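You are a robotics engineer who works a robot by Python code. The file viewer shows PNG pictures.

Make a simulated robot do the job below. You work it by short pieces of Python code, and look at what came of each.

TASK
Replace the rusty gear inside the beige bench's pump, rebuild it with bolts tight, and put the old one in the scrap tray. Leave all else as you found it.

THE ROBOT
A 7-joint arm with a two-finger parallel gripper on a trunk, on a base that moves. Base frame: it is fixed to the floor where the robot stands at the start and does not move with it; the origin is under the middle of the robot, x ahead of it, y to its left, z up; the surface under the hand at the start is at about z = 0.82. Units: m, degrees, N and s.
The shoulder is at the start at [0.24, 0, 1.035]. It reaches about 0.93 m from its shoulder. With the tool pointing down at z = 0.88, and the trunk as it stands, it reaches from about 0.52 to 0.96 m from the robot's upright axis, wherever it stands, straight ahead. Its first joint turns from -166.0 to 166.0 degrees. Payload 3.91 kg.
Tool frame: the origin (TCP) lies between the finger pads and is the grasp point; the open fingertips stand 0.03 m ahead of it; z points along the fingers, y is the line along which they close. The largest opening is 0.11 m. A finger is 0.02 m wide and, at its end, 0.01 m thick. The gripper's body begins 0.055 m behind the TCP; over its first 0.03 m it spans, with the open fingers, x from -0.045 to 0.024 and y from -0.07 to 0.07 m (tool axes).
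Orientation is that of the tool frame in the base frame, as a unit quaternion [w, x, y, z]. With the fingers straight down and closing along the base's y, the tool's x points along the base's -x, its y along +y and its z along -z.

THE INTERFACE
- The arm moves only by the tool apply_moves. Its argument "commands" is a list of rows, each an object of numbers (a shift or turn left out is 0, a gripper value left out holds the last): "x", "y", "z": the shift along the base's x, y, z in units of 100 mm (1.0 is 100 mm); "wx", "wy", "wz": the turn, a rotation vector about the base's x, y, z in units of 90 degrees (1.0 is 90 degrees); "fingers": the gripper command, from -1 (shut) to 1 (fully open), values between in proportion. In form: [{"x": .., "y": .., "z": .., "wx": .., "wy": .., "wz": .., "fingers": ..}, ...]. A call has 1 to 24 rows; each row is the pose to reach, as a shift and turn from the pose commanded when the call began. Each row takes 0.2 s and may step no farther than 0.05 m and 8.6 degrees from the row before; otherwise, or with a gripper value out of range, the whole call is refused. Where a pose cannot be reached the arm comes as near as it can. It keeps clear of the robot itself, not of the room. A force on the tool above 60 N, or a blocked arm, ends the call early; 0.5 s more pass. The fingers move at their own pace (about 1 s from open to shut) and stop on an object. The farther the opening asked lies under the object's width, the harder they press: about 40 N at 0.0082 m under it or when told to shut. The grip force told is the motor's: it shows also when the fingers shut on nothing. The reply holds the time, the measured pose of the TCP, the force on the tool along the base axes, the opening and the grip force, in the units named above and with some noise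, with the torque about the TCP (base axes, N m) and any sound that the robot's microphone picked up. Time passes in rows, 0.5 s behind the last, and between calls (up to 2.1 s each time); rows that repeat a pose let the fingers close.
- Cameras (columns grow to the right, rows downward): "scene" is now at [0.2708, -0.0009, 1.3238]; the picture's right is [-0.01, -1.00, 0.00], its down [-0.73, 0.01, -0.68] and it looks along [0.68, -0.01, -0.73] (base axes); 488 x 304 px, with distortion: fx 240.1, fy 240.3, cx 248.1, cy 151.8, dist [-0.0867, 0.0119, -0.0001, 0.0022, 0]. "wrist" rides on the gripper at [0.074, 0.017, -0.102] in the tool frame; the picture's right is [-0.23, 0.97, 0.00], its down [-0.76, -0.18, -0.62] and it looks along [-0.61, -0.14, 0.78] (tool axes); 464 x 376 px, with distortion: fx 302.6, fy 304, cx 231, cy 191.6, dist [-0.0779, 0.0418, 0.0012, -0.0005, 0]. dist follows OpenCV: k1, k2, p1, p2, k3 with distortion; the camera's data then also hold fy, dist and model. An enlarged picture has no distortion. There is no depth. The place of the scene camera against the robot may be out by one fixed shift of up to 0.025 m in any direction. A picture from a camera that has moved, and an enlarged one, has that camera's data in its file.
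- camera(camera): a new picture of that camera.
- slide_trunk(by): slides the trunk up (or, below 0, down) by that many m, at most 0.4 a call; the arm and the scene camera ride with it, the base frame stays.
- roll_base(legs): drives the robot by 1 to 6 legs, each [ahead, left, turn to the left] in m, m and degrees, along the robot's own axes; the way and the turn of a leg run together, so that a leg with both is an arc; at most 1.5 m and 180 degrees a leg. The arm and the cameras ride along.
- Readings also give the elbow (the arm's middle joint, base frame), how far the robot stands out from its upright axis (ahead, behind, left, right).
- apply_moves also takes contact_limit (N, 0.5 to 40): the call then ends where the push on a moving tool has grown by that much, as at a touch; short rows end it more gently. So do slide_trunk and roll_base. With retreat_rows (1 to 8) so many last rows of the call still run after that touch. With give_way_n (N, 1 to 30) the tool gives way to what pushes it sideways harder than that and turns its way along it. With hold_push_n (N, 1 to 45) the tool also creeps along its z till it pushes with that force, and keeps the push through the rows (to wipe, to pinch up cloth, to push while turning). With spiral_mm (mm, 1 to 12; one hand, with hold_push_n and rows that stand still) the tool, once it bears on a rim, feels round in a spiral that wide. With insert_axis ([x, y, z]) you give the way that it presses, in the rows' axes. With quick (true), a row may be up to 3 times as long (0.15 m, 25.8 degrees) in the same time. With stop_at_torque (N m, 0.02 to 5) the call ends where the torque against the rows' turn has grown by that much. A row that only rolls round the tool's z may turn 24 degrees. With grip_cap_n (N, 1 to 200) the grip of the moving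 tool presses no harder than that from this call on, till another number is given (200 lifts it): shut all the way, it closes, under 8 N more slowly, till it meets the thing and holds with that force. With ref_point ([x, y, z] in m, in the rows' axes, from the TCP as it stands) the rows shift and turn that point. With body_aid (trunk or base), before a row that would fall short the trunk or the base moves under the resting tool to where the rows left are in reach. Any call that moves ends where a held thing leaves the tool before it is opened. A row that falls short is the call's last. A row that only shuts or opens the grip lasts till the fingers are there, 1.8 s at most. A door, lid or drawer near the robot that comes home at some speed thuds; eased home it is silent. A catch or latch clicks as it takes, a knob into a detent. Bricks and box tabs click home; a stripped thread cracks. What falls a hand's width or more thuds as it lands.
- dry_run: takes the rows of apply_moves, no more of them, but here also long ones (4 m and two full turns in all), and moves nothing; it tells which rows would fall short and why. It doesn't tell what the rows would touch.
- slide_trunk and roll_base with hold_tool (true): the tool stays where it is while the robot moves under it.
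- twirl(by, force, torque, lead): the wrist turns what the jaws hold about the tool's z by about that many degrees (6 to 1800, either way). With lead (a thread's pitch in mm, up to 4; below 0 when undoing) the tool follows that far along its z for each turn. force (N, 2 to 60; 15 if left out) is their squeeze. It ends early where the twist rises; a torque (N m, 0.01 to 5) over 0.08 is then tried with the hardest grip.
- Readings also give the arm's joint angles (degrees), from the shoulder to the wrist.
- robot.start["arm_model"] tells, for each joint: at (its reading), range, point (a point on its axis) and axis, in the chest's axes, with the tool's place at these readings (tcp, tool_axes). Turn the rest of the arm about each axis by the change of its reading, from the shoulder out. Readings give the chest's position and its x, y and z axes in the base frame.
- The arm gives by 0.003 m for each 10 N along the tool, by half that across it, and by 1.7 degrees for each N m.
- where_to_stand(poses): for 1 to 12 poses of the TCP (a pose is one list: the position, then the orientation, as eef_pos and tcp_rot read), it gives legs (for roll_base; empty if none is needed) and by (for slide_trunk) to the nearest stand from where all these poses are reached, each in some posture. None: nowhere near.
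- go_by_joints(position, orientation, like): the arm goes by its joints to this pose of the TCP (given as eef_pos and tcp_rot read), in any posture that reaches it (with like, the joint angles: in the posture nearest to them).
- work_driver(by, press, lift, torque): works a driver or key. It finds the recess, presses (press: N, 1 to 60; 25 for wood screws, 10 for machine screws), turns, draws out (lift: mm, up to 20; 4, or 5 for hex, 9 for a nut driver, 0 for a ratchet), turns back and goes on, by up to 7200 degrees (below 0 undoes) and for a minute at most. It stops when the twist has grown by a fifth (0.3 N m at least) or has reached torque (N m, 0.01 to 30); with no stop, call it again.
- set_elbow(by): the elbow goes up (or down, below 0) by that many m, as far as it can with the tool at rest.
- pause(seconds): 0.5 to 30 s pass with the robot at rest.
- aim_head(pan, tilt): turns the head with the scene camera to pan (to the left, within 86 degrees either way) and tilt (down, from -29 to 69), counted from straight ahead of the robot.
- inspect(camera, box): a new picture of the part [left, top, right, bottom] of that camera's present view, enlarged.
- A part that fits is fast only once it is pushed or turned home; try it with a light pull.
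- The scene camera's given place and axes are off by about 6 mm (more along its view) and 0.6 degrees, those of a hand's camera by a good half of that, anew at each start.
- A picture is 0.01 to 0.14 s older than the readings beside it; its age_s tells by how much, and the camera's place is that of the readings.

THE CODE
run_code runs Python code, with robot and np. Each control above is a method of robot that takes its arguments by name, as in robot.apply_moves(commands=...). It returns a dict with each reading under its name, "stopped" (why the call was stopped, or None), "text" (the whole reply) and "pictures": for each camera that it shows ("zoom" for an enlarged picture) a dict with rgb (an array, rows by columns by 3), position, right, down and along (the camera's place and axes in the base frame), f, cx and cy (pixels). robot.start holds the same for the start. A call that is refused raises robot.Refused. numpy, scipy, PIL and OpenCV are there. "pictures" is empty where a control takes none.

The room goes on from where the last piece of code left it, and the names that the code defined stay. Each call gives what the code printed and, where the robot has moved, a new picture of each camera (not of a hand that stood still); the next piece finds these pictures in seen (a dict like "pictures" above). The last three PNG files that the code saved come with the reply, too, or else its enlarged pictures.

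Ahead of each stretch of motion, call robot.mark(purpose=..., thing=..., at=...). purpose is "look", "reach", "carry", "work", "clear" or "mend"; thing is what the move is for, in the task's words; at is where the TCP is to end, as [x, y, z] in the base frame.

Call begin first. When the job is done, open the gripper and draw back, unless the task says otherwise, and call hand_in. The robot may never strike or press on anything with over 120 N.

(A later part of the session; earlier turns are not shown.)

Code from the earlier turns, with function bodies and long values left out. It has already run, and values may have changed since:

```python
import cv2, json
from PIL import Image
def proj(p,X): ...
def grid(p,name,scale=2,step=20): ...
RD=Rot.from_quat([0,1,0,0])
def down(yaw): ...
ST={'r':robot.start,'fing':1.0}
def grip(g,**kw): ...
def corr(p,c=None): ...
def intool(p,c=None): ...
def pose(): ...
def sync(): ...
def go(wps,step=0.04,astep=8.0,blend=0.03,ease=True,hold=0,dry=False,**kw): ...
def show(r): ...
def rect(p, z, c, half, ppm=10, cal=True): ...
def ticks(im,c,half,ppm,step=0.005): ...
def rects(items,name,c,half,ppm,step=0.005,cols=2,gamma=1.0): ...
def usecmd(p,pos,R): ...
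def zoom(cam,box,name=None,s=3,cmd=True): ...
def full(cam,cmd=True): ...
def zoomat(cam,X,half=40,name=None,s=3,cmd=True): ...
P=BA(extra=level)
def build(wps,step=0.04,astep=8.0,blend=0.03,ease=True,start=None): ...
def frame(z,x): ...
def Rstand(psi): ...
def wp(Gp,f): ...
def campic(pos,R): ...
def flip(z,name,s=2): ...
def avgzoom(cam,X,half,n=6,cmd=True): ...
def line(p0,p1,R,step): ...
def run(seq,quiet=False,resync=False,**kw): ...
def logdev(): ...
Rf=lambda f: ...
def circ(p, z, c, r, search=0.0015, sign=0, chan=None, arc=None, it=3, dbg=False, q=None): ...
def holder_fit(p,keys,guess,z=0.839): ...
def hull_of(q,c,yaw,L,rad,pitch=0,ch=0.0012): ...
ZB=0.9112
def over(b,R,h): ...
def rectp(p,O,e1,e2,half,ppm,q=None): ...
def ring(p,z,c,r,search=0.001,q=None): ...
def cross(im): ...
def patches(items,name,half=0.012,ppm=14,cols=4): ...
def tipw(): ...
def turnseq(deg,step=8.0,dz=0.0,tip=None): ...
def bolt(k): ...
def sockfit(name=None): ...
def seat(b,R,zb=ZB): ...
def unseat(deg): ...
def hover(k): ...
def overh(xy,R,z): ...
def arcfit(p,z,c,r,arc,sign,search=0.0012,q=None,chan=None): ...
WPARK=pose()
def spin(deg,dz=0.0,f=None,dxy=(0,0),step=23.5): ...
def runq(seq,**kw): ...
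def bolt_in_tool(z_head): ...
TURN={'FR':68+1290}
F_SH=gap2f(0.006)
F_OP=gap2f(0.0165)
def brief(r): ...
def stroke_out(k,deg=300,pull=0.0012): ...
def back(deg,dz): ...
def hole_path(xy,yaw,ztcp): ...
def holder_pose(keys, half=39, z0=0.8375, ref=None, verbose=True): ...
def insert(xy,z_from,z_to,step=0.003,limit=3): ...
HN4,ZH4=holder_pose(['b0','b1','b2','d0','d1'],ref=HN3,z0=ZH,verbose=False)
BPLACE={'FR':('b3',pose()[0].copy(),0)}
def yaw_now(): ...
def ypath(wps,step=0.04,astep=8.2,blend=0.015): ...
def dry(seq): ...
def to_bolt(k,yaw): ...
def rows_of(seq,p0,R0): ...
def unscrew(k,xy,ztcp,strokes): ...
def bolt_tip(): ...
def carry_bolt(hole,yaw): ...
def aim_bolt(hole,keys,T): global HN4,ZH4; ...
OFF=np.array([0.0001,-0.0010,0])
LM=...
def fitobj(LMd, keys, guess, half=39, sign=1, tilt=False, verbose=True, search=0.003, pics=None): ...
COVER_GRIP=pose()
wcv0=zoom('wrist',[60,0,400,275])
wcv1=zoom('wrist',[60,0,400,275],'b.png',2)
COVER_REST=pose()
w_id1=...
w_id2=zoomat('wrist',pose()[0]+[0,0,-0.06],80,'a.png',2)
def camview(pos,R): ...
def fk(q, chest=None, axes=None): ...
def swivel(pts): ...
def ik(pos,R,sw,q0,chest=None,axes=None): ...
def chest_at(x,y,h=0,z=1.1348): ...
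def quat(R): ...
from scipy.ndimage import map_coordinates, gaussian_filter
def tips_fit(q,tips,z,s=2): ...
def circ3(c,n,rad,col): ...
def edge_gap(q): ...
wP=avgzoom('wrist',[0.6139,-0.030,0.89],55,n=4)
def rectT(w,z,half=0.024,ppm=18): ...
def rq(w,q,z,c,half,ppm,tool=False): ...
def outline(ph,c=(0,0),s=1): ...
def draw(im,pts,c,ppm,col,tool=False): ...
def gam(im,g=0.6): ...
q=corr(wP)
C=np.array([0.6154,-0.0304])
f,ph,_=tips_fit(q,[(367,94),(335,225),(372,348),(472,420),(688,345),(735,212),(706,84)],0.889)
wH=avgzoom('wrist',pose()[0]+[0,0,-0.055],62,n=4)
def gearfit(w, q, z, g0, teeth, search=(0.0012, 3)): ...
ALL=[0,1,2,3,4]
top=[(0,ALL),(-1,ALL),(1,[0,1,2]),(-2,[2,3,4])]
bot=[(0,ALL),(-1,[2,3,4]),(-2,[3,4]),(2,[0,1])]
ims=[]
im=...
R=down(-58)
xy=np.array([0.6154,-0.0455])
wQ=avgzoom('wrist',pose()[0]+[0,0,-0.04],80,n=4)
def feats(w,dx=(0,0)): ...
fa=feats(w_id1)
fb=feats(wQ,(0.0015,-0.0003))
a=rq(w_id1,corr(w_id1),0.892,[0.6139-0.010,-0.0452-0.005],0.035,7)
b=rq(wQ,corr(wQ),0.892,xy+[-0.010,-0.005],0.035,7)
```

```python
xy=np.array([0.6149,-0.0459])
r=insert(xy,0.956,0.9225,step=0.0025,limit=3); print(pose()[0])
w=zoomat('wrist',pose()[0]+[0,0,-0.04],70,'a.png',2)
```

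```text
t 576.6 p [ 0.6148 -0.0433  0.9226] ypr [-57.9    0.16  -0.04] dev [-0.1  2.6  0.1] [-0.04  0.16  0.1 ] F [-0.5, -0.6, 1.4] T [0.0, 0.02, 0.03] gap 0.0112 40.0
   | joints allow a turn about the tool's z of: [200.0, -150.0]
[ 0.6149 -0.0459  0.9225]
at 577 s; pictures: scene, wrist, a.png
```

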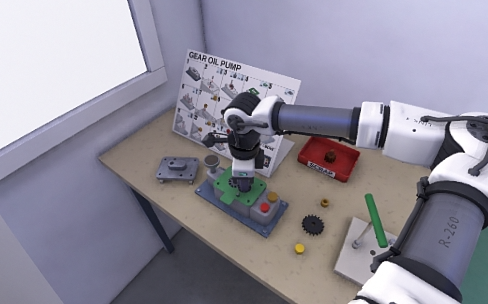

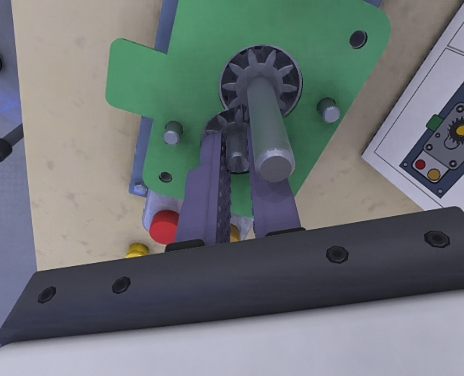

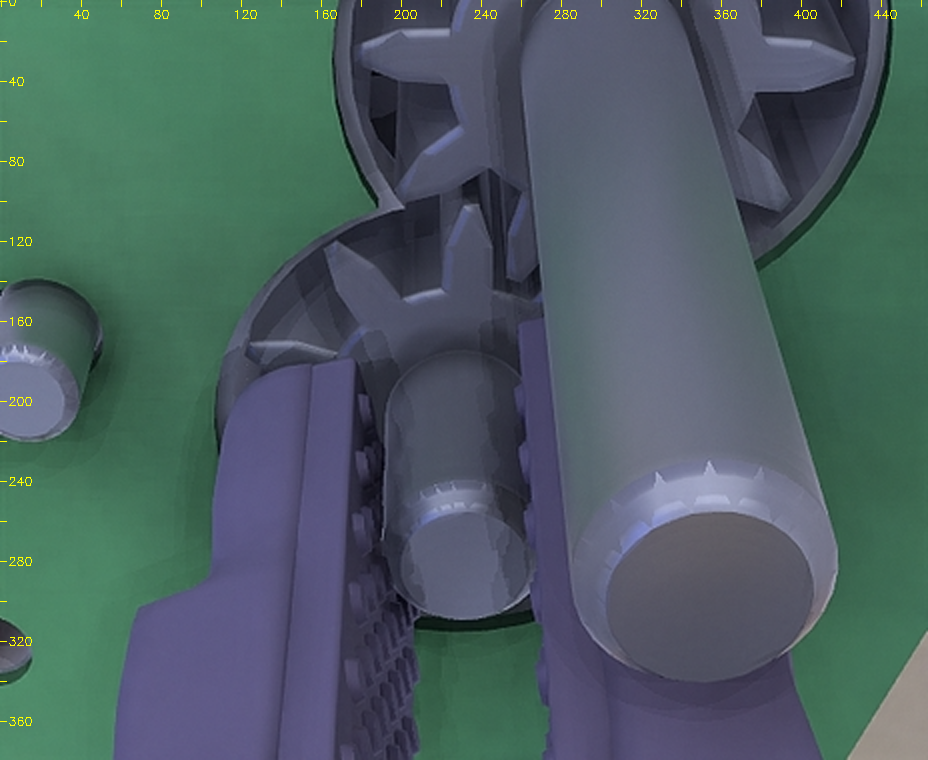

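```python
robot.mark(purpose="clear",thing="new gear in the pump",at=[0.6149,-0.0459,0.995])
r=grip(0.024); p,R=pose()
r=run(build([([p[0],p[1],0.998],R,None)],0.03,8.0,0.01)); logdev()
wG=avgzoom('wrist',[0.6149,-0.032,0.895],58,n=3); grid(wG,'a.png',2)
q=corr(wG)
g1=gearfit(wG,q,0.8897,[0.6149,-0.0459,0],[(k,ALL) for k in (3,4,5,6,7,8)]); g2=gearfit(wG,q,0.8897,[0.6149,-0.016,18],[(k,ALL) for k in (0,1,2,3,4,5)]); print(g1,g2)
print(COVER_REST,COVER_GRIP); print(LM)
for nm in ('wcv0','wcv1'):
    w_=globals()[nm]; print(nm,w_['cmd'][0],(w_['cmd'][1]*RD.inv()).as_euler('zyx',degrees=True),w_['f'])
Image.fromarray(np.hstack([np.asarray(wcv0['rgb']).astype(np.uint8),np.asarray(wcv1['rgb']).astype(np.uint8)])).save('b.png')
```

```text
t 577.4 p [ 0.6151 -0.0423  0.9222] ypr [-57.9   0.   -0. ] dev [ 0.2  3.6 -0.3] [0.  0.  0.1] F [-0.6, -0.1, -0.1] T [0.02, -0.01, -0.01] gap 0.0243 0.1
   | mean force: [-0.02, -0.2, 1.12] | joints allow a turn about the tool's z of: [200.0, -150.0]
t 578.7 p [ 0.6146 -0.044   0.9978] ypr [-57.9   0.   -0. ] dev [-0.3  1.9 -0.2] [0.  0.  0.1] F [0.3, 0.1, -0.2] T [0.01, 0.0, -0.02] gap 0.0243 0.0
   | joints allow a turn about the tool's z of: [200.0, -150.0]
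  mean dev n=3 [-0.5   2.21 -0.83] [ 0.1   0.03 -0.07]
[ 0.6148 -0.0447 -0.5459] [ 0.6146 -0.0148 17.7143]
(array([0.587 , 0.191 , 0.8751]), Rotation.from_matrix(array([[-0.5446,  0.8387,  0.    ],
                            [ 0.8387,  0.5446,  0.    ],
                            [ 0.    ,  0.    , -1.    ]]))) (array([ 0.6139, -0.0302,  0.9362]), Rotation.from_matrix(array([[-0.,  1.,  0.],
                            [ 1.,  0.,  0.],
                            [ 0.,  0., -1.]])))
{'hFL': (-0.031, 0.049, 0.903, 0.0036), 'hFR': (-0.031, -0.049, 0.903, 0.0036), 'hBL': (0.031, 0.049, 0.903, 0.0036), 'hBR': (0.031, -0.049, 0.903, 0.0036), 'dF': (-0.033, -0.0184, 0.903, 0.0044), 'dB': (0.033, 0.0184, 0.903, 0.0044)}
wcv0 [ 0.6139 -0.0302  0.9362] [-90.   0.  -0.] 397.8
wcv1 [ 0.6139 -0.0302  1.0152] [-90.   0.  -0.] 397.8
at 579 s; pictures: scene, wrist, a.png, b.png
```

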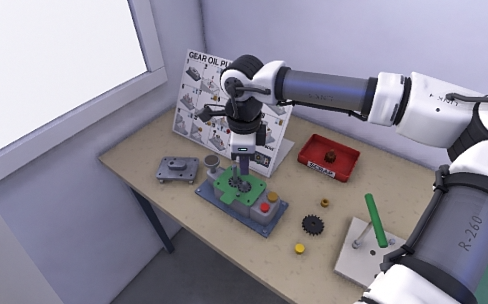

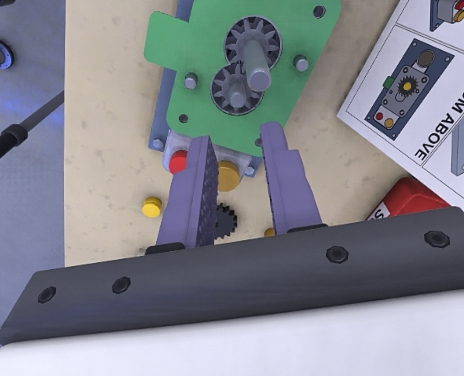

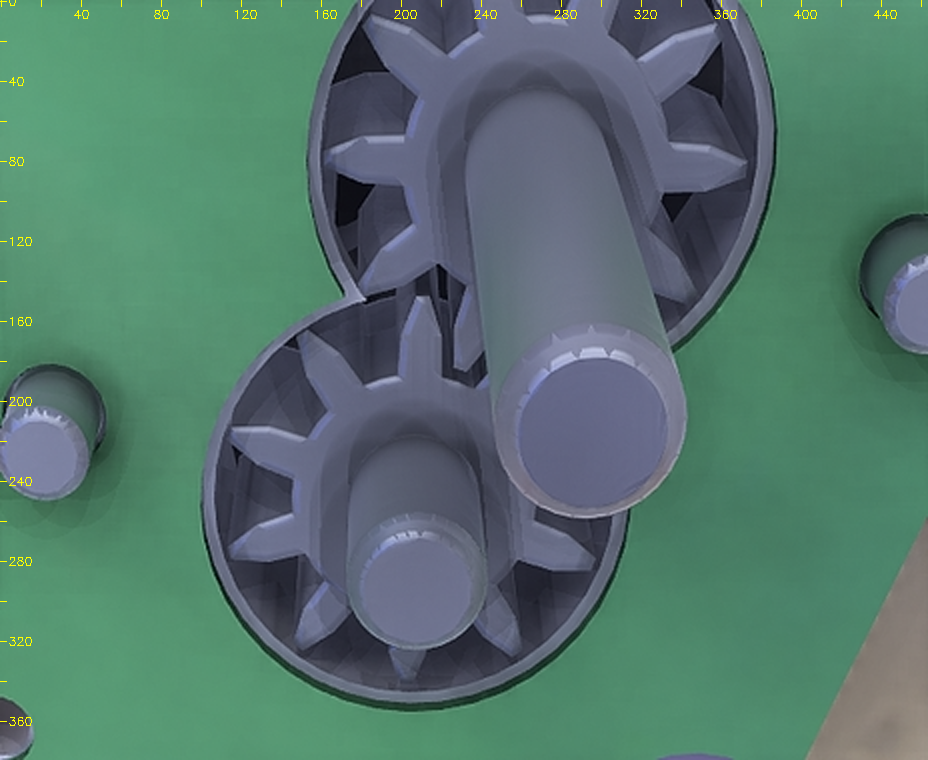

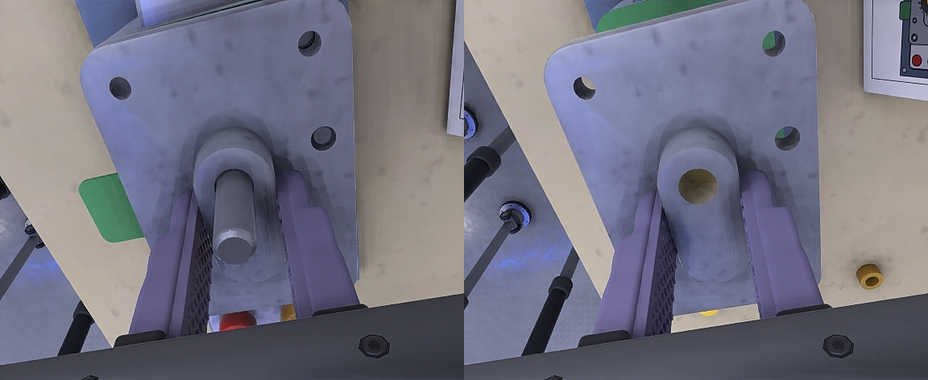

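```python
robot.mark(purpose="reach",thing="pump cover",at=[0.5875,0.1905,0.8755])
R=down(-57)
sq=build([([0.60,0.10,1.0],R,0.042),([0.5877,0.19,0.97],R,0.042),([0.5877,0.1905,0.915],R,0.042)],0.04,8.0,0.03)
if dry(sq):
    r=run(sq); logdev(); print(r['joint angles'],r['elbow'])
    w=full('wrist'); grid(w,'w.png',2)
    gC=fitobj(LM,['hFL','hBL','dB','dF','hFR'],[0.5877,0.1905,-0.0611,33])
```

```text
9 rows: every row is in reach
t 581.0 p [0.5879 0.1925 0.9142] ypr [-56.87   0.31  -0.09] dev [ 0.2  2.  -0.8] [-0.09  0.31  0.13] F [-0.2, -0.2, 0.4] T [0.0, -0.02, 0.01] gap 0.0421 0.1
   | joints allow a turn about the tool's z of: [200.0, -140.0]
  mean dev n=4 [-0.32  2.15 -0.81] [ 0.16  0.04 -0.08]
[-21.1, 96.5, -100.2, 79.8, -81.3, 81.1, -23.4] [0.6144, -0.166, 1.1688]
   hFL [-0.9  2.2] 7.18 0.016
   hBL [-0.    1.85] 7.19 0.015
   dB [0.1  1.03] 9.01 0.017
   dF [-1.51  1.44] 9.06 0.018
   hFR [-1.33  0.51] 7.21 0.017
  fit [ 0.5867  0.1924 -0.0594 32.1903] rms 0.121
at 581 s; pictures: scene, wrist, w.png
```

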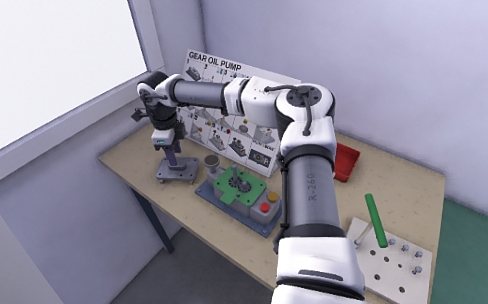

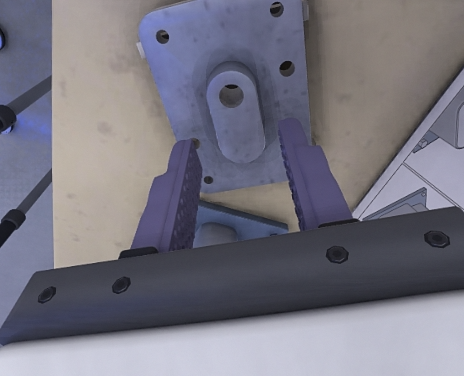

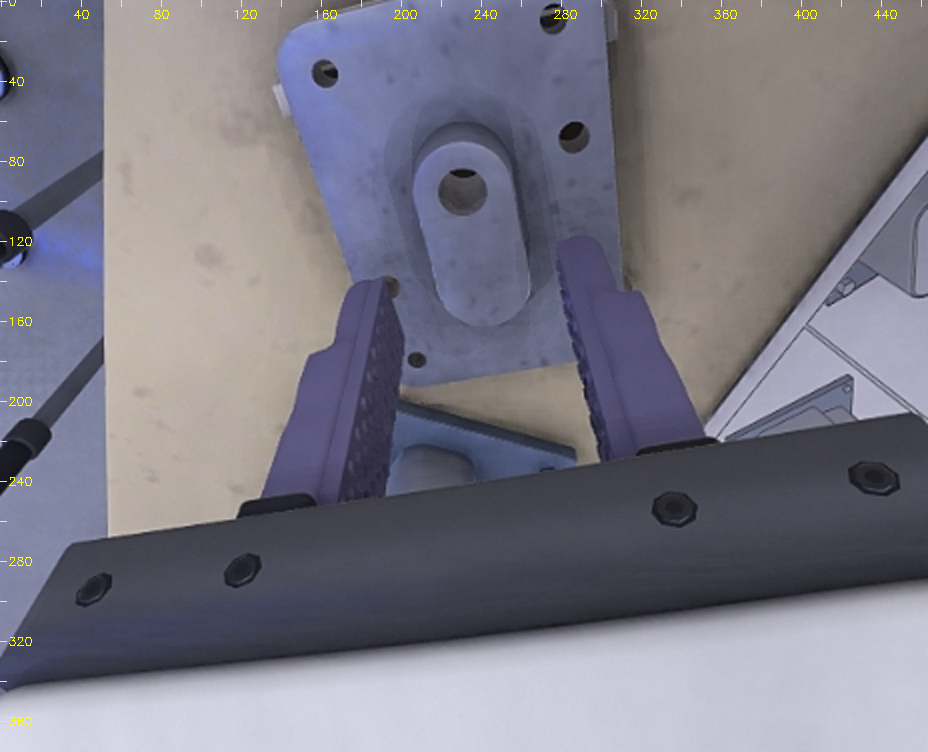

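```python
R=down(-57.8); p=pose()[0]; tg=np.array([0.5867,0.1922,0.8765])
r=run(build([([tg[0],tg[1],0.90],R,None),(tg,R,None)],0.008,8.0,0.005,ease=False),contact_limit=4)
if not r['stopped']:
    r=grip(0.0)
    robot.mark(purpose="carry",thing="pump cover onto the pump",at=[0.6147,-0.030,0.9365])
    if 0.024<r['finger_gap']<0.029:
        R1=down(-90)
        sq=build([(tg+[0,0,0.04],R,None),([0.59,0.17,1.0],down(-62),None),([0.608,0.04,1.035],down(-82),None),([0.6147,-0.030,1.03],R1,None),([0.6147,-0.030,1.0155],R1,None)],0.035,8.0,0.025)
        if dry(sq):
            r=run(sq); logdev(); print(r['joint angles'],r['elbow'])
            wc=zoom('wrist',[61,0,416,288],'a.png',2)
```

```text
t 583.0 p [0.5867 0.1953 0.8756] ypr [-57.9    0.36   0.07] dev [ 0.   3.1 -0.9] [ 0.07  0.36 -0.1 ] F [-0.5, -0.1, -0.6] T [0.02, -0.02, 0.03] gap 0.0421 0.0
   | joints allow a turn about the tool's z of: [210.0, -150.0]
t 584.2 p [0.5869 0.1952 0.8755] ypr [-57.9    0.2    0.11] dev [ 0.2  3.  -1. ] [ 0.11  0.2  -0.1 ] F [0.3, -0.1, 0.4] T [0.08, -0.06, -0.02] gap 0.0265 40.2
   | mean force: [-0.2, -0.23, 0.02] | joints allow a turn about the tool's z of: [210.0, -150.0]
11 rows: every row is in reach
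t 587.0 p [ 0.6143 -0.0276  1.0148] ypr [-89.84   0.49   0.32] dev [-0.4  2.4 -0.7] [0.32 0.49 0.16] F [-0.3, -0.1, -3.8] T [-0.02, 0.0, 0.02] gap 0.0265 40.1
   | joints allow a turn about the tool's z of: [170.0, -180.0]
  mean dev n=5 [-0.33  2.19 -0.8 ] [ 0.22  0.1  -0.1 ]
[16.4, 109.1, -89.0, 114.8, -71.8, 82.6, 7.5] [0.6321, -0.3918, 1.2532]
at 587 s; pictures: scene, wrist, a.png
```

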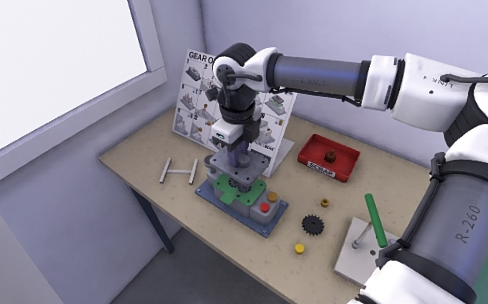

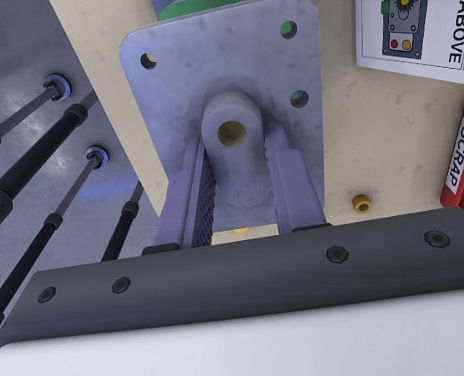

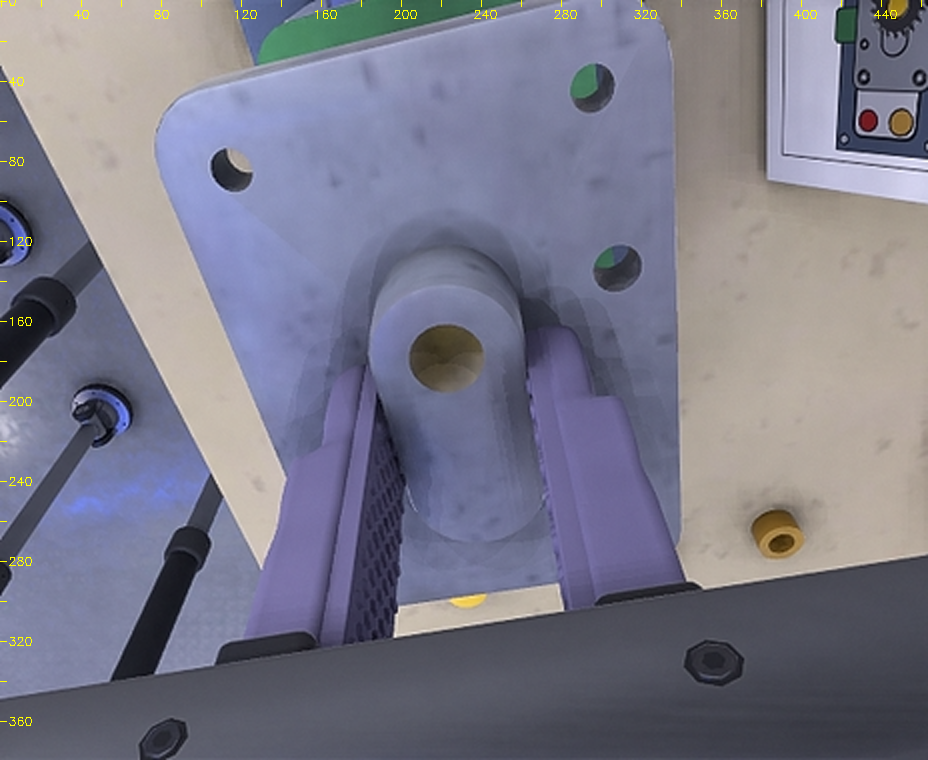

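```python
def cover_in_tool(w,verbose=True):
    qt=intool(w); out=[]
    for (x,y,z_,r_) in [(0.049,-0.031,0.0332,0.0036),(0.049,0.031,0.0332,0.0036),(0.0184,0.033,0.0332,0.0045),(0.015,0,0.0162,0.0065)]:
        c,rr,e=circ(w,z_,[x,y,z_],r_,search=0.002,sign=0,it=5,q=qt); out.append(c)
        if verbose: print('  ',((c-[x,y])*1000).round(2),round(rr*2000,2),round(e*1000,3))
    return np.array(out)
print('wcv0'); c0=cover_in_tool(wcv0); print('wcv1'); c1=cover_in_tool(wcv1); print('now'); c2=cover_in_tool(wc)
print((c2-c0)*1000)
a=rq(wcv1,corr(wcv1),0.892,[0.6139+0.03,0.02],0.075,3.2); b=rq(wc,corr(wc),0.892,[0.6147+0.03,0.0202],0.075,3.2)
Image.fromarray(np.vstack([np.hstack([a,b]),np.hstack([((a.astype(int)+b)//2).astype(np.uint8),np.clip(np.abs(a.astype(int)-b)*3,0,255).astype(np.uint8)])])).save('a.png')
```

```text
wcv0
   [0.66 0.3 ] 7.12 0.065
   [-0.12  0.66] 7.09 0.046
   [-0.63  0.23] 8.88 0.076
   [-0.14  0.09] 13.42 0.095
wcv1
   [0.64 0.31] 7.09 0.066
   [-0.13  0.7 ] 7.07 0.05
   [-0.65  0.26] 8.87 0.068
   [-0.21  0.05] 13.44 0.082
now
   [0.38 0.9 ] 7.05 0.052
   [-0.78  0.91] 7.02 0.067
   [-1.27  0.35] 8.91 0.069
   [-0.46  0.11] 13.44 0.058
[[-0.2781  0.5949]
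 [-0.6661  0.2549]
 [-0.6424  0.1174]
 [-0.314   0.0219]]
at 587 s; pictures: a.png
```

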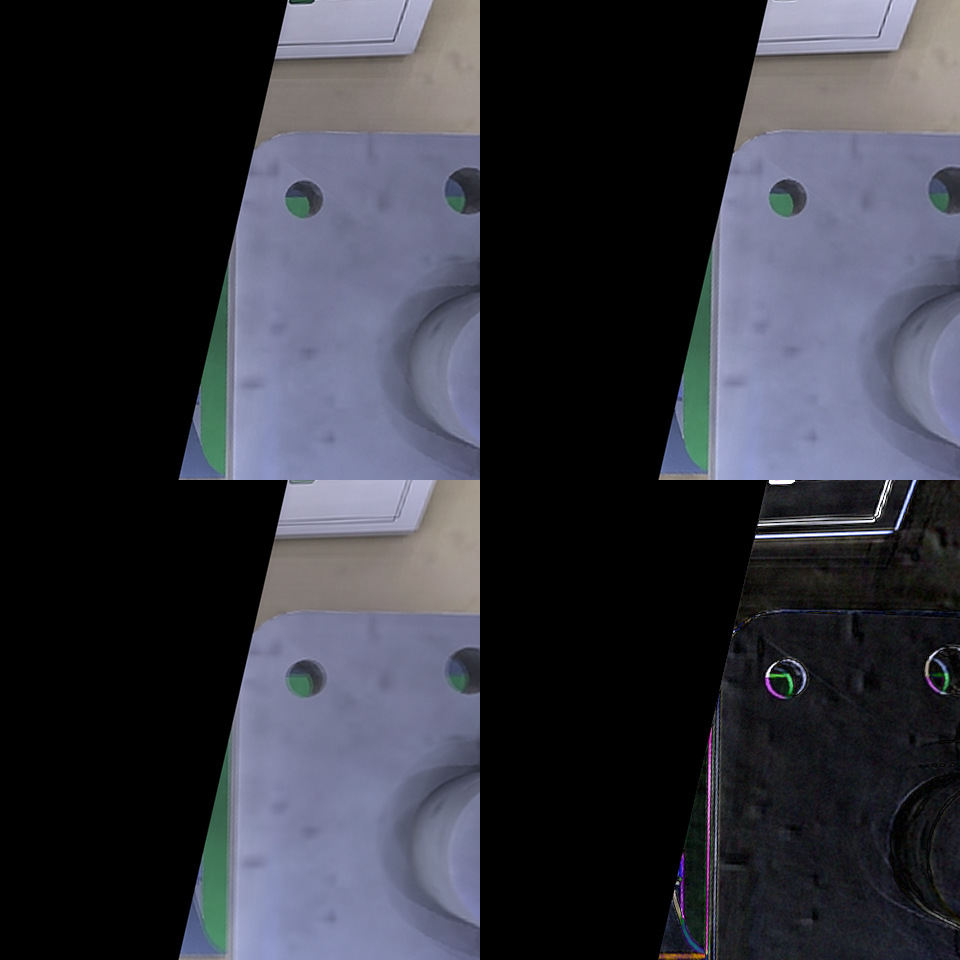

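```python
R=down(-89.6); xy=np.array([0.6149,-0.0297]); p=pose()[0]
r=run([(np.r_[xy,1.010],R,ST['fing'])]+line(np.r_[xy,1.010],np.r_[xy,0.958],R,0.004),contact_limit=4); print(pose()[0])
wc2=zoomat('wrist',[0.6149,-0.015,0.945],60,'a.png',2)
```

```text
t 590.4 p [ 0.6148 -0.0272  0.9572] ypr [-89.35   0.41   0.24] dev [-0.1  2.5 -0.8] [0.24 0.41 0.25] F [0.8, 0.2, -3.3] T [-0.03, 0.0, 0.02] gap 0.0265 40.5
   | joints allow a turn about the tool's z of: [170.0, -180.0]
[ 0.6149 -0.0297  0.958 ]
at 590 s; pictures: scene, wrist, a.png
```

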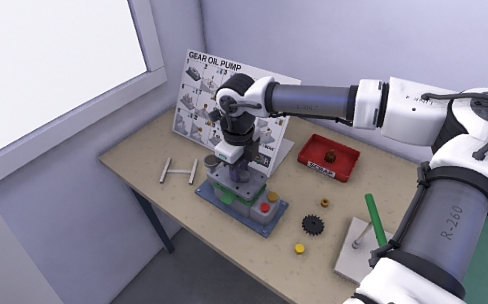

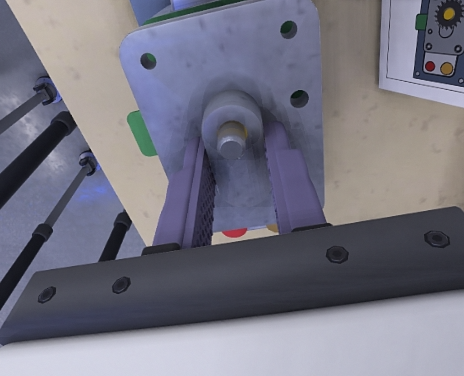

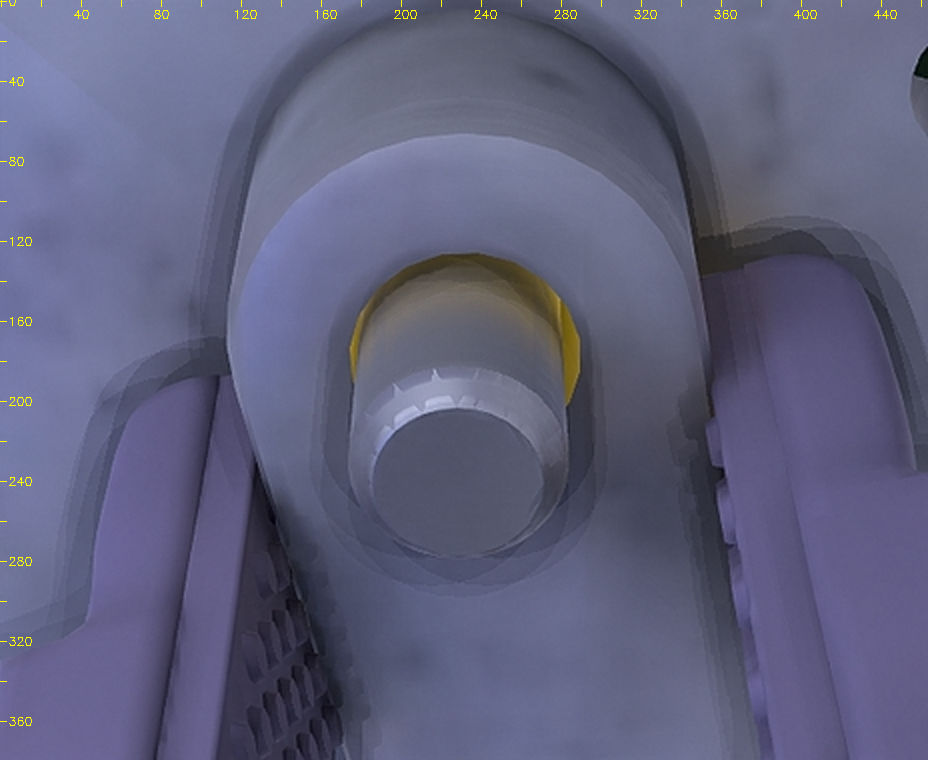

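```python
xy=np.array([0.6144,-0.0297])
r=insert(xy,0.957,0.9335,step=0.0025,limit=6); print(pose()[0])
wc3=zoom('wrist',[61,0,416,288],'a.png',2)
```

```text
t 593.4 p [ 0.6141 -0.0276  0.9367] ypr [-89.35   0.33   0.16] dev [-0.3  2.1  0. ] [0.16 0.32 0.25] F [-0.2, -0.6, -1.9] T [0.03, -0.05, 0.03] gap 0.0265 40.1
   | joints allow a turn about the tool's z of: [170.0, -180.0] | stopped in row 11: the force on the tool changed by as much as was asked; the commanded pose now lies on the row's line, as far along as the tool got
[ 0.6144 -0.0297  0.9367]
at 593 s; pictures: scene, wrist, a.png
```

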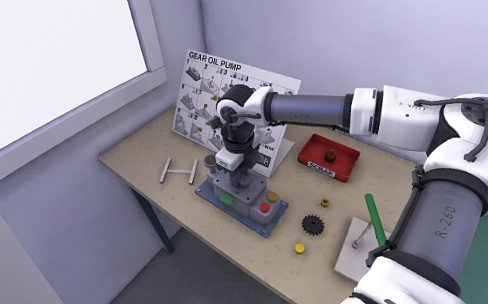

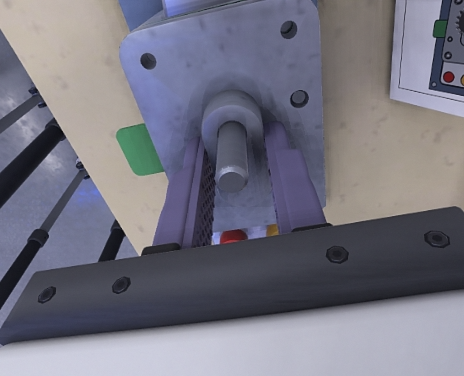

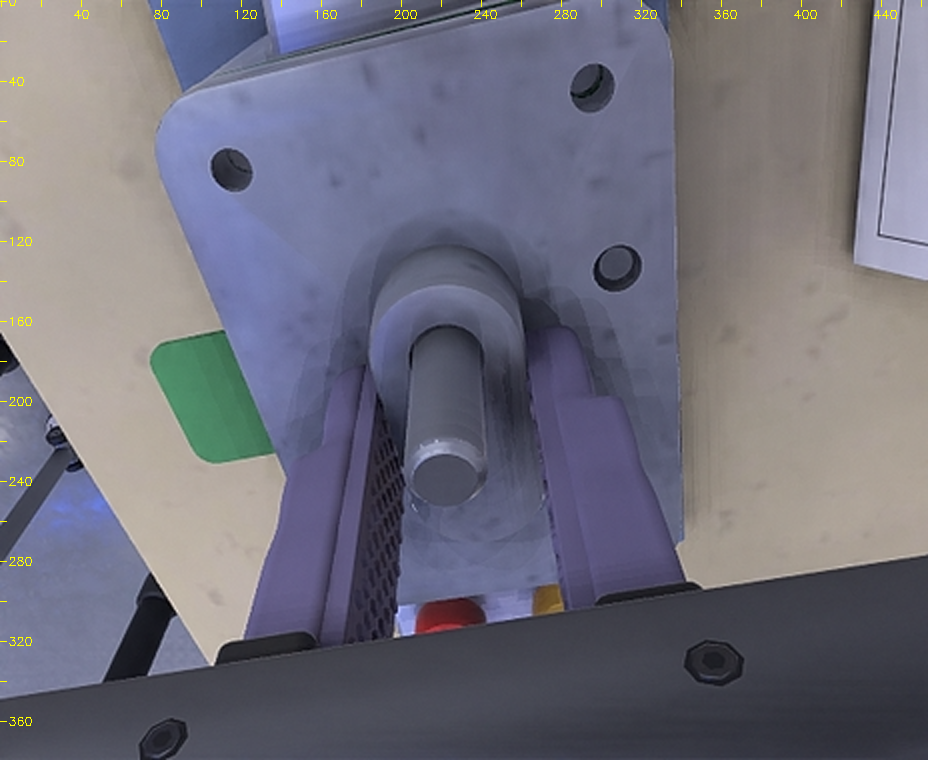

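```python
robot.mark(purpose="clear",thing="pump cover",at=[0.6144,-0.0297,1.0])
r=grip(0.040); p,R=pose()
r=run(build([([p[0],p[1],0.998],R,None)],0.03,8.0,0.01)); logdev()
w=full('wrist'); grid(w,'w.png',2)
gC=fitobj(LM,['hFL','hBL','dB','hFR'],[0.6144,-0.030,0.0005,0.1])
print(BPLACE,TURN,HN4,ZH4,F_SH,F_OP,ZB); print({k:v for k,v in P.items() if 'bolt' in k},OFF); print(WPARK)
```

```text
t 594.1 p [ 0.6141 -0.0275  0.9367] ypr [-89.35   0.33   0.16] dev [-0.3  2.2  0. ] [0.16 0.32 0.25] F [-0.5, -0.3, 0.8] T [-0.01, 0.01, 0.01] gap 0.0407 0.1
   | mean force: [-0.34, -0.41, -0.31] | joints allow a turn about the tool's z of: [170.0, -180.0]
t 595.3 p [ 0.6144 -0.0284  0.9973] ypr [-89.35   0.16   0.16] dev [ 0.   1.3 -0.7] [0.16 0.16 0.25] F [0.1, 0.0, 0.0] T [0.01, -0.01, 0.03] gap 0.0407 0.0
   | joints allow a turn about the tool's z of: [170.0, -180.0]
  mean dev n=6 [-0.27  2.04 -0.79] [ 0.21  0.11 -0.12]
   hFL [0.27 0.35] 7.12 0.016
   hBL [-0.29  0.44] 5.32 0.125
   dB [-0.11 -0.89] 8.92 0.016
   hFR [-1.1  -0.01] 7.14 0.018
  fit [ 0.614  -0.0298  0.0012 -0.43  ] rms 0.276
{'FR': ('b3', array([ 0.7056, -0.4845,  0.8836]), 0), 'BR': ('b2', array([ 0.7059, -0.4531,  0.8831]), 0), 'BL': ('d1', array([ 0.6621, -0.4861,  0.8904]), 0), 'FL': ('b1', array([ 0.7035, -0.4204,  0.883 ]), -236)} {'FR': 1658, 'BR': 1532, 'BL': 1530, 'FL': 1539} {'big': array([ 0.6498, -0.3469]), 'b0': array([ 0.7017, -0.3878]), 'b1': array([ 0.7032, -0.4199]), 'b2': array([ 0.7047, -0.452 ]), 'b3': array([ 0.7062, -0.484 ]), 'm0': array([ 0.6568, -0.3898]), 'm1': array([ 0.6585, -0.4219]), 'd0': array([ 0.6599, -0.4539]), 'd1': array([ 0.6614, -0.486 ]), 'g0': array([ 0.6053, -0.4142]), 'g1': array([ 0.608 , -0.4692])} 0.8390973978795373 -0.8909090909090909 -0.7 0.9112
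{'boltBL': array([0.6452, 0.021 , 0.9113]), 'boltBR': array([ 0.6455, -0.0771,  0.9112]), 'boltFL': array([0.5833, 0.0207, 0.9112]), 'boltFR': array([ 0.5838, -0.0774,  0.9113])} [ 0.0001 -0.001   0.    ]
(array([ 0.6485, -0.346 ,  0.9693]), Rotation.from_matrix(array([[ 0.866,  0.5  , -0.   ],
                            [ 0.5  , -0.866, -0.   ],
                            [-0.   , -0.   , -1.   ]])))
at 595 s; pictures: scene, wrist, w.png
```

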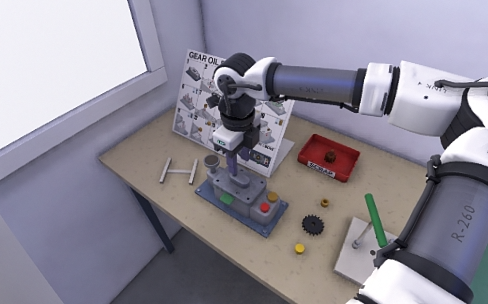

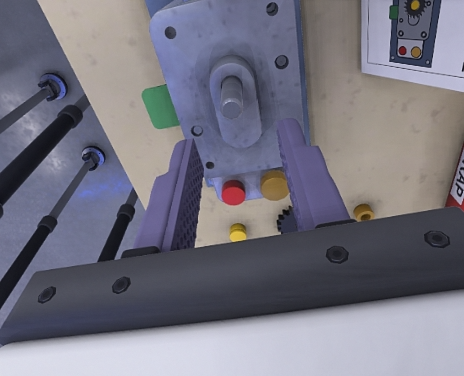

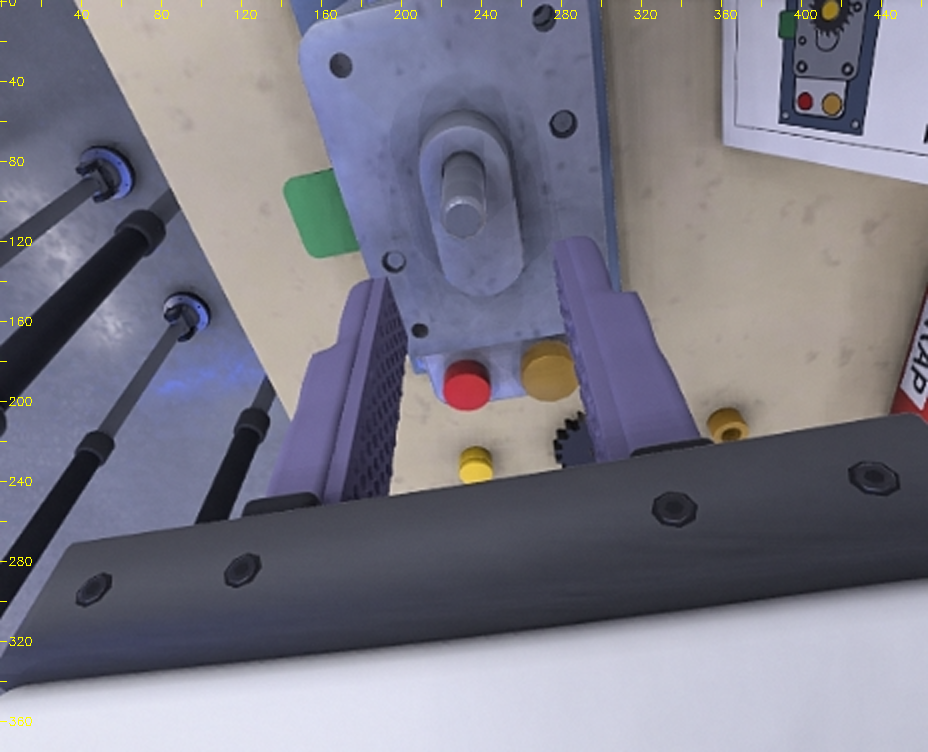

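```python
gC=fitobj(LM,['hFL','dB','dF','hFR'],[0.6144,-0.030,0.0005,0.1])
ims=[]
for k,zz in (('hFL',0.8915),('hBL',0.8915),('dB',0.9025),('dF',0.9025)):
    X=np.array([0.6144+LM[k][0],-0.030+LM[k][1],0.903]); w_=avgzoom('wrist',X,39,n=4); ims.append(gam(rq(w_,corr(w_),0.9037,X,0.007,34),0.7))
Image.fromarray(np.vstack([np.hstack(ims[:2]),np.hstack(ims[2:])])).save('a.png')
z=zoomat('scene',[0.68,-0.44,0.85],48,'s.png',2)
```

```text
hFL [0.28 0.36] 7.12 0.017
   dB [-0.11 -0.89] 8.91 0.016
   dF [-0.67  0.59] 8.93 0.018
   hFR [-1.1  -0.01] 7.15 0.019
  fit [ 0.614  -0.0301  0.0007 -0.7984] rms 0.113
at 595 s; pictures: a.png, s.png
```

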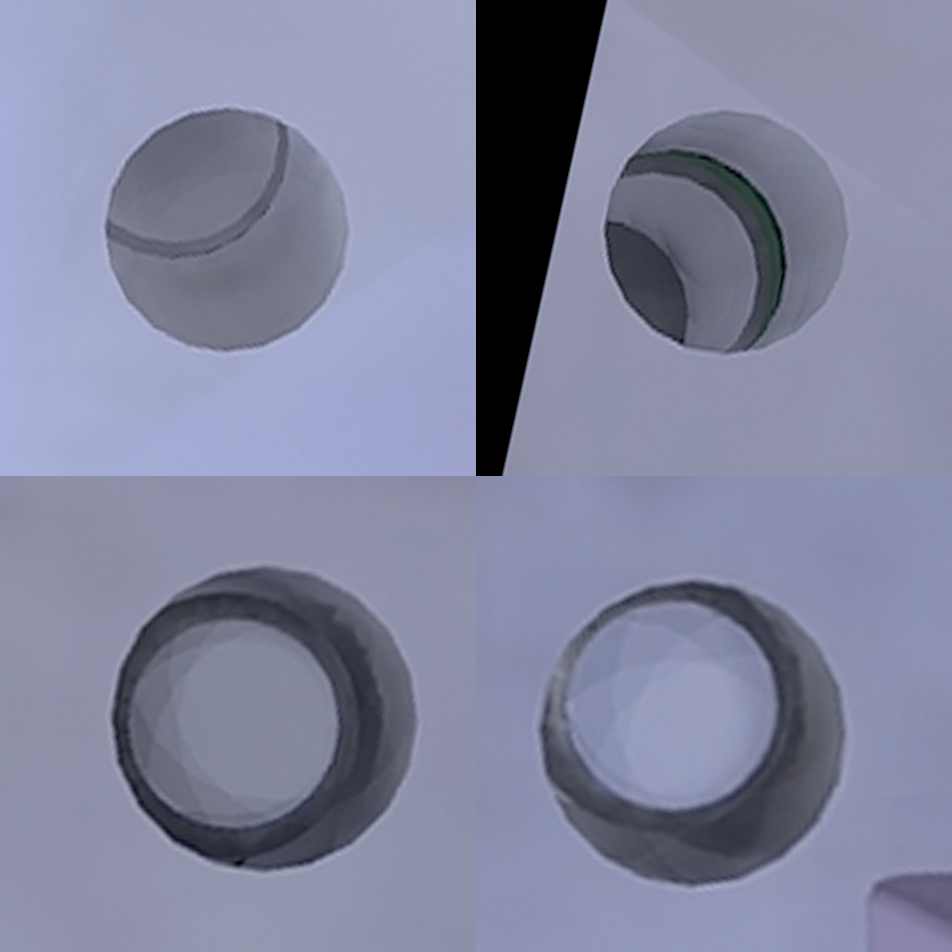

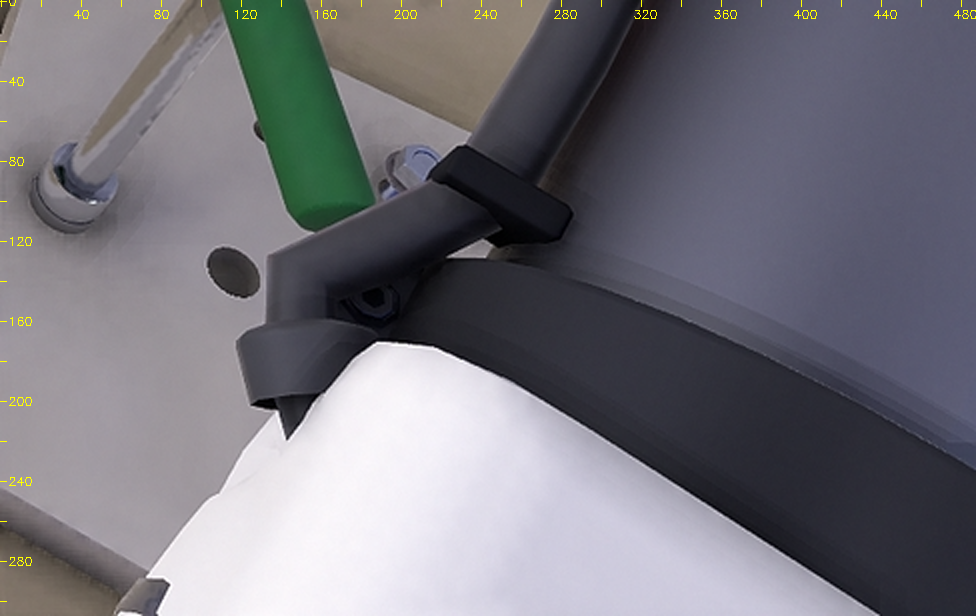

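```python
def to_holder(k,yaw,zh=0.018):
    _,b,_y=BPLACE[k]; p,R=pose(); y0=yaw_now(); Y=lambda f:y0+(yaw-y0)*f; b=b+HOFF
    robot.mark(purpose="reach",thing="cover bolt in the holder",at=list(map(float,b)))
    wps=[]
    if p[2]<0.97: wps.append((np.r_[p[:2],0.985],Y(0.03),0.0175))
    wps+=[([0.64,min(p[1]-0.06,-0.13),1.035],Y(0.25),0.0175),([0.66,-0.27,1.05],Y(0.55),None),([b[0]-0.005,min(b[1]+0.02,-0.425),1.045],Y(0.95),None),([b[0],b[1],0.99],yaw,None),([b[0],b[1],b[2]+zh],yaw,None)]
    sq=ypath(wps,blend=0.02)
    if dry(sq): r=run(sq); logdev(); print(r['joint angles'],r['elbow']); return True
HOFF=np.array([0.0002,0,0.0006])
def hexfit(w,z,c,q=None,search=0.0008):
    # angle of a flat's normal (mod 60) of a 10 mm hexagon's top outline
    q=corr(w) if q is None else q; G=gaussian_filter(np.sqrt(np.asarray(w['rgb'],float).mean(2)),0.7); out=[]
    for a0 in np.arange(0,60,1.0):
        a=np.radians(a0+60*np.arange(6))[:,None]; t=np.linspace(-0.0022,0.0022,9)[None,:]; best=0
        v=[]
        for rr in (0.0047,0.0053):
            X=np.stack([c[0]+rr*np.cos(a)-t*np.sin(a),c[1]+rr*np.sin(a)+t*np.cos(a),np.full((6,9),z)],-1).reshape(-1,3); uv=proj(q,X); v.append(map_coordinates(G,[uv[:,1],uv[:,0]],order=1,mode='nearest'))
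        out.append(np.mean(np.sqrt(np.abs(v[0]-v[1]))))
    return int(np.argmax(out))
def head_view(xy,z,name='a.png'):
    w=avgzoom('wrist',np.r_[xy,z],39,n=2); c,s_=ring(w,z,xy,0.0031,search=0.003); a=hexfit(w,z,c)
    im=rq(w,corr(w),z,c,0.011,32); H=np.array([c+0.00577*np.array([np.cos(np.radians(a+30+60*i)),np.sin(np.radians(a+30+60*i))]) for i in range(6)]); draw(im,H,c,32,(255,0,0))
    Image.fromarray(im).save(name); print('  head',c.round(4),((c-xy)*1000).round(2),'flat normal',a); return c,a
if to_holder('FR',0):
    b=BPLACE['FR'][1]+HOFF; c,a=head_view(b[:2],b[2]-0.0251)
```

```text
16 rows: every row is in reach
t 598.9 p [ 0.7054 -0.4824  0.9014] ypr [-0.   -0.11 -0.34] dev [-0.4  2.1 -0.8] [-0.34 -0.11  0.  ] F [0.2, -0.3, 0.5] T [0.01, -0.01, 0.01] gap 0.0175 0.1
   | joints allow a turn about the tool's z of: [320.0, -30.0]
  mean dev n=7 [-0.3   2.04 -0.79] [ 0.23  0.08 -0.11]
[78.7, 88.4, -93.4, 116.3, -93.3, 87.9, -142.2] [0.401, -0.671, 1.1189]
  head [ 0.7071 -0.4851] [ 1.29 -0.55] flat normal 23
at 599 s; pictures: scene, wrist, a.png
```

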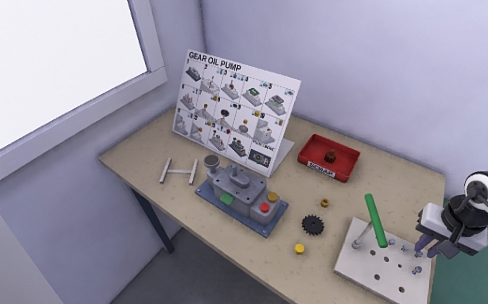

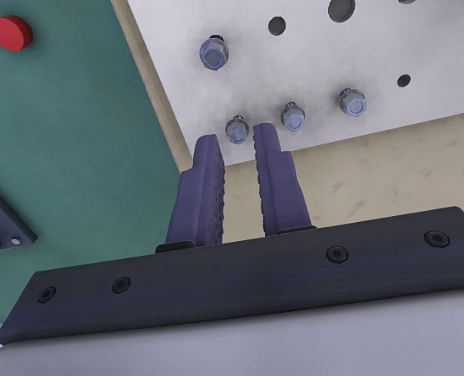

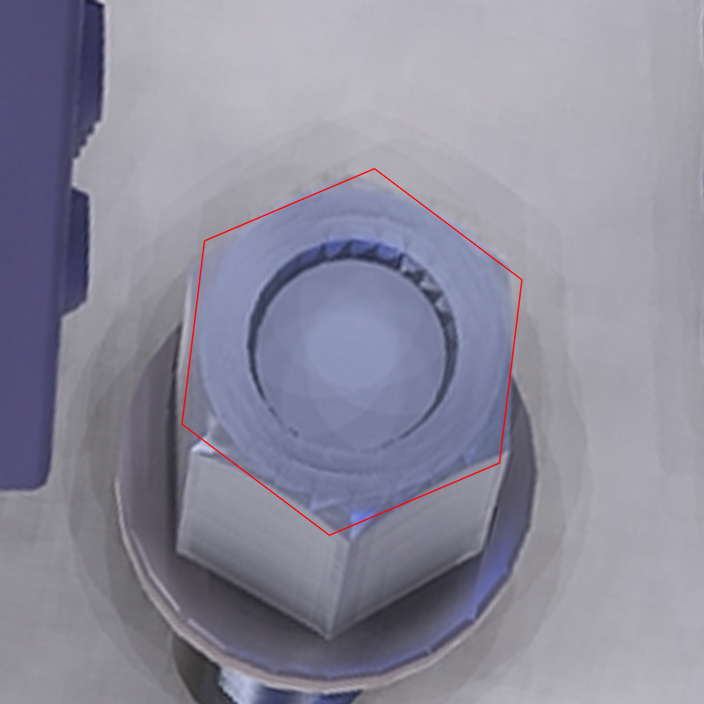

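```python
HOLE={k:np.array([0.6141+sx*0.031+sy*0.049*0.005,-0.030+sy*0.049-sx*0.031*0.005]) for k,sx,sy in (('FR',-1,-1),('BR',1,-1),('BL',1,1),('FL',-1,1))}
def pick_bolt(k,xy,z):
    p,R=pose()
    r=run(line(p,np.r_[xy,z+0.009],R,0.006)+line(np.r_[xy,z+0.009],np.r_[xy,z],R,0.0045),contact_limit=4)
    if r['stopped']: return None
    r=grip(0.0)
    if not 0.0085<r['finger_gap']<0.0102: return None
    robot.mark(purpose="carry",thing="cover bolt to its hole in the cover",at=[*map(float,HOLE[k]),0.941])
    r=run(line(pose()[0],np.r_[xy,z+0.024],R,0.006),contact_limit=4)
    if r['stopped']: return None
    T,w=bolt_tip(); grid(w,'b.png',2); return T
def to_pump(k,T,yaw):
    p,R=pose(); y0=yaw_now(); Y=lambda f:y0+(yaw-y0)*f; xy=HOLE[k]-down(yaw).apply(T)[:2]
    sq=ypath([([p[0],p[1],1.0],y0,None),([p[0]-0.005,max(p[1]+0.01,-0.43),1.06],Y(0.05),None),([0.655,-0.27,1.065],Y(0.45),None),([xy[0]+0.005,xy[1]-0.03,1.045],Y(0.95),None),([*xy,1.01],yaw,None),([*xy,0.9037+T[2]+0.004],yaw,None)],blend=0.02)
    if dry(sq): r=run(sq); logdev(); print(r['joint angles'],r['elbow']); return True
def aim_pump(k):
    T,w=bolt_tip(); p,R=pose(); tip=p+R.apply(T); X=np.r_[HOLE[k],0.9037]
    w=avgzoom('wrist',X,39,n=3); d0=corr(w)['position'][:2]-X[:2]; a0=np.degrees(np.arctan2(d0[1],d0[0]))
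    c,s_=arcfit(w,0.9037,HOLE[k],0.0036,[(a0-115,a0+115)],1,search=0.0015)
    d=c-tip[:2]; print('  hole',((c-HOLE[k])*1000).round(2),'miss',(d*1000).round(2),'height',round(tip[2]-0.9037,4))
    a=cross(gam(rq(w,corr(w),0.9037,c,0.008,30),0.7)); b=cross(gam(rq(w,corr(w),tip[2],tip,0.008,30),0.7)); cv2.circle(a,(240,240),108,(255,0,0),1); cv2.circle(b,(240,240),88,(255,0,0),1)
    Image.fromarray(np.hstack([a,b])).save('a.png'); return d,T
T=pick_bolt('FR',np.array([0.7066,-0.4851]),0.8842)
if T is not None and to_pump('FR',T,62):
    d,T=aim_pump('FR')
```

```text
t 600.3 p [ 0.7057 -0.4818  0.8825] ypr [-0.   -0.11 -0.34] dev [-0.9  3.3 -1.7] [-0.34 -0.11  0.  ] F [-0.1, -0.1, 0.2] T [0.02, -0.02, -0.02] gap 0.0175 0.1
   | joints allow a turn about the tool's z of: [320.0, -30.0]
t 601.1 p [ 0.7056 -0.4818  0.8825] ypr [-0.   -0.11 -0.34] dev [-1.   3.3 -1.7] [-0.34 -0.11  0.  ] F [0.3, -0.3, 0.1] T [0.03, -0.03, -0.02] gap 0.0087 40.0
   | mean force: [0.0, -0.17, 0.19] | joints allow a turn about the tool's z of: [320.0, -30.0]
t 602.5 p [ 0.7053 -0.4824  0.9074] ypr [-0.   -0.11 -0.34] dev [-1.3  2.7 -0.8] [-0.34 -0.11  0.  ] F [0.3, -0.2, 0.1] T [-0.01, -0.02, 0.0] gap 0.0087 39.6
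   | joints allow a turn about the tool's z of: [320.0, -30.0]
  head [0.29 0.12] ztip 0.0587 tip [-0.68 -0.45] 39.7
17 rows: every row is in reach
t 606.4 p [ 0.5804 -0.075   0.9655] ypr [62.16  0.04 -0.16] dev [-1.7  4.3 -0.9] [-0.16  0.04  0.16] F [-0.2, 0.1, 0.1] T [0.0, 0.0, 0.02] gap 0.0087 40.0
   | joints allow a turn about the tool's z of: [310.0, -30.0]
  mean dev n=8 [-0.47  2.32 -0.8 ] [ 0.21  0.09 -0.11]
[22.8, 98.0, -88.0, 126.9, -82.3, 86.9, -138.0] [0.6363, -0.4344, 1.1865]
  head [0.37 0.08] ztip 0.0588 tip [-0.75 -0.42] 43.7
  hole [ 0.82 -0.38] miss [ 0.81 -0.45] height 0.0039
at 606 s; pictures: scene, wrist, b.png, a.png
```

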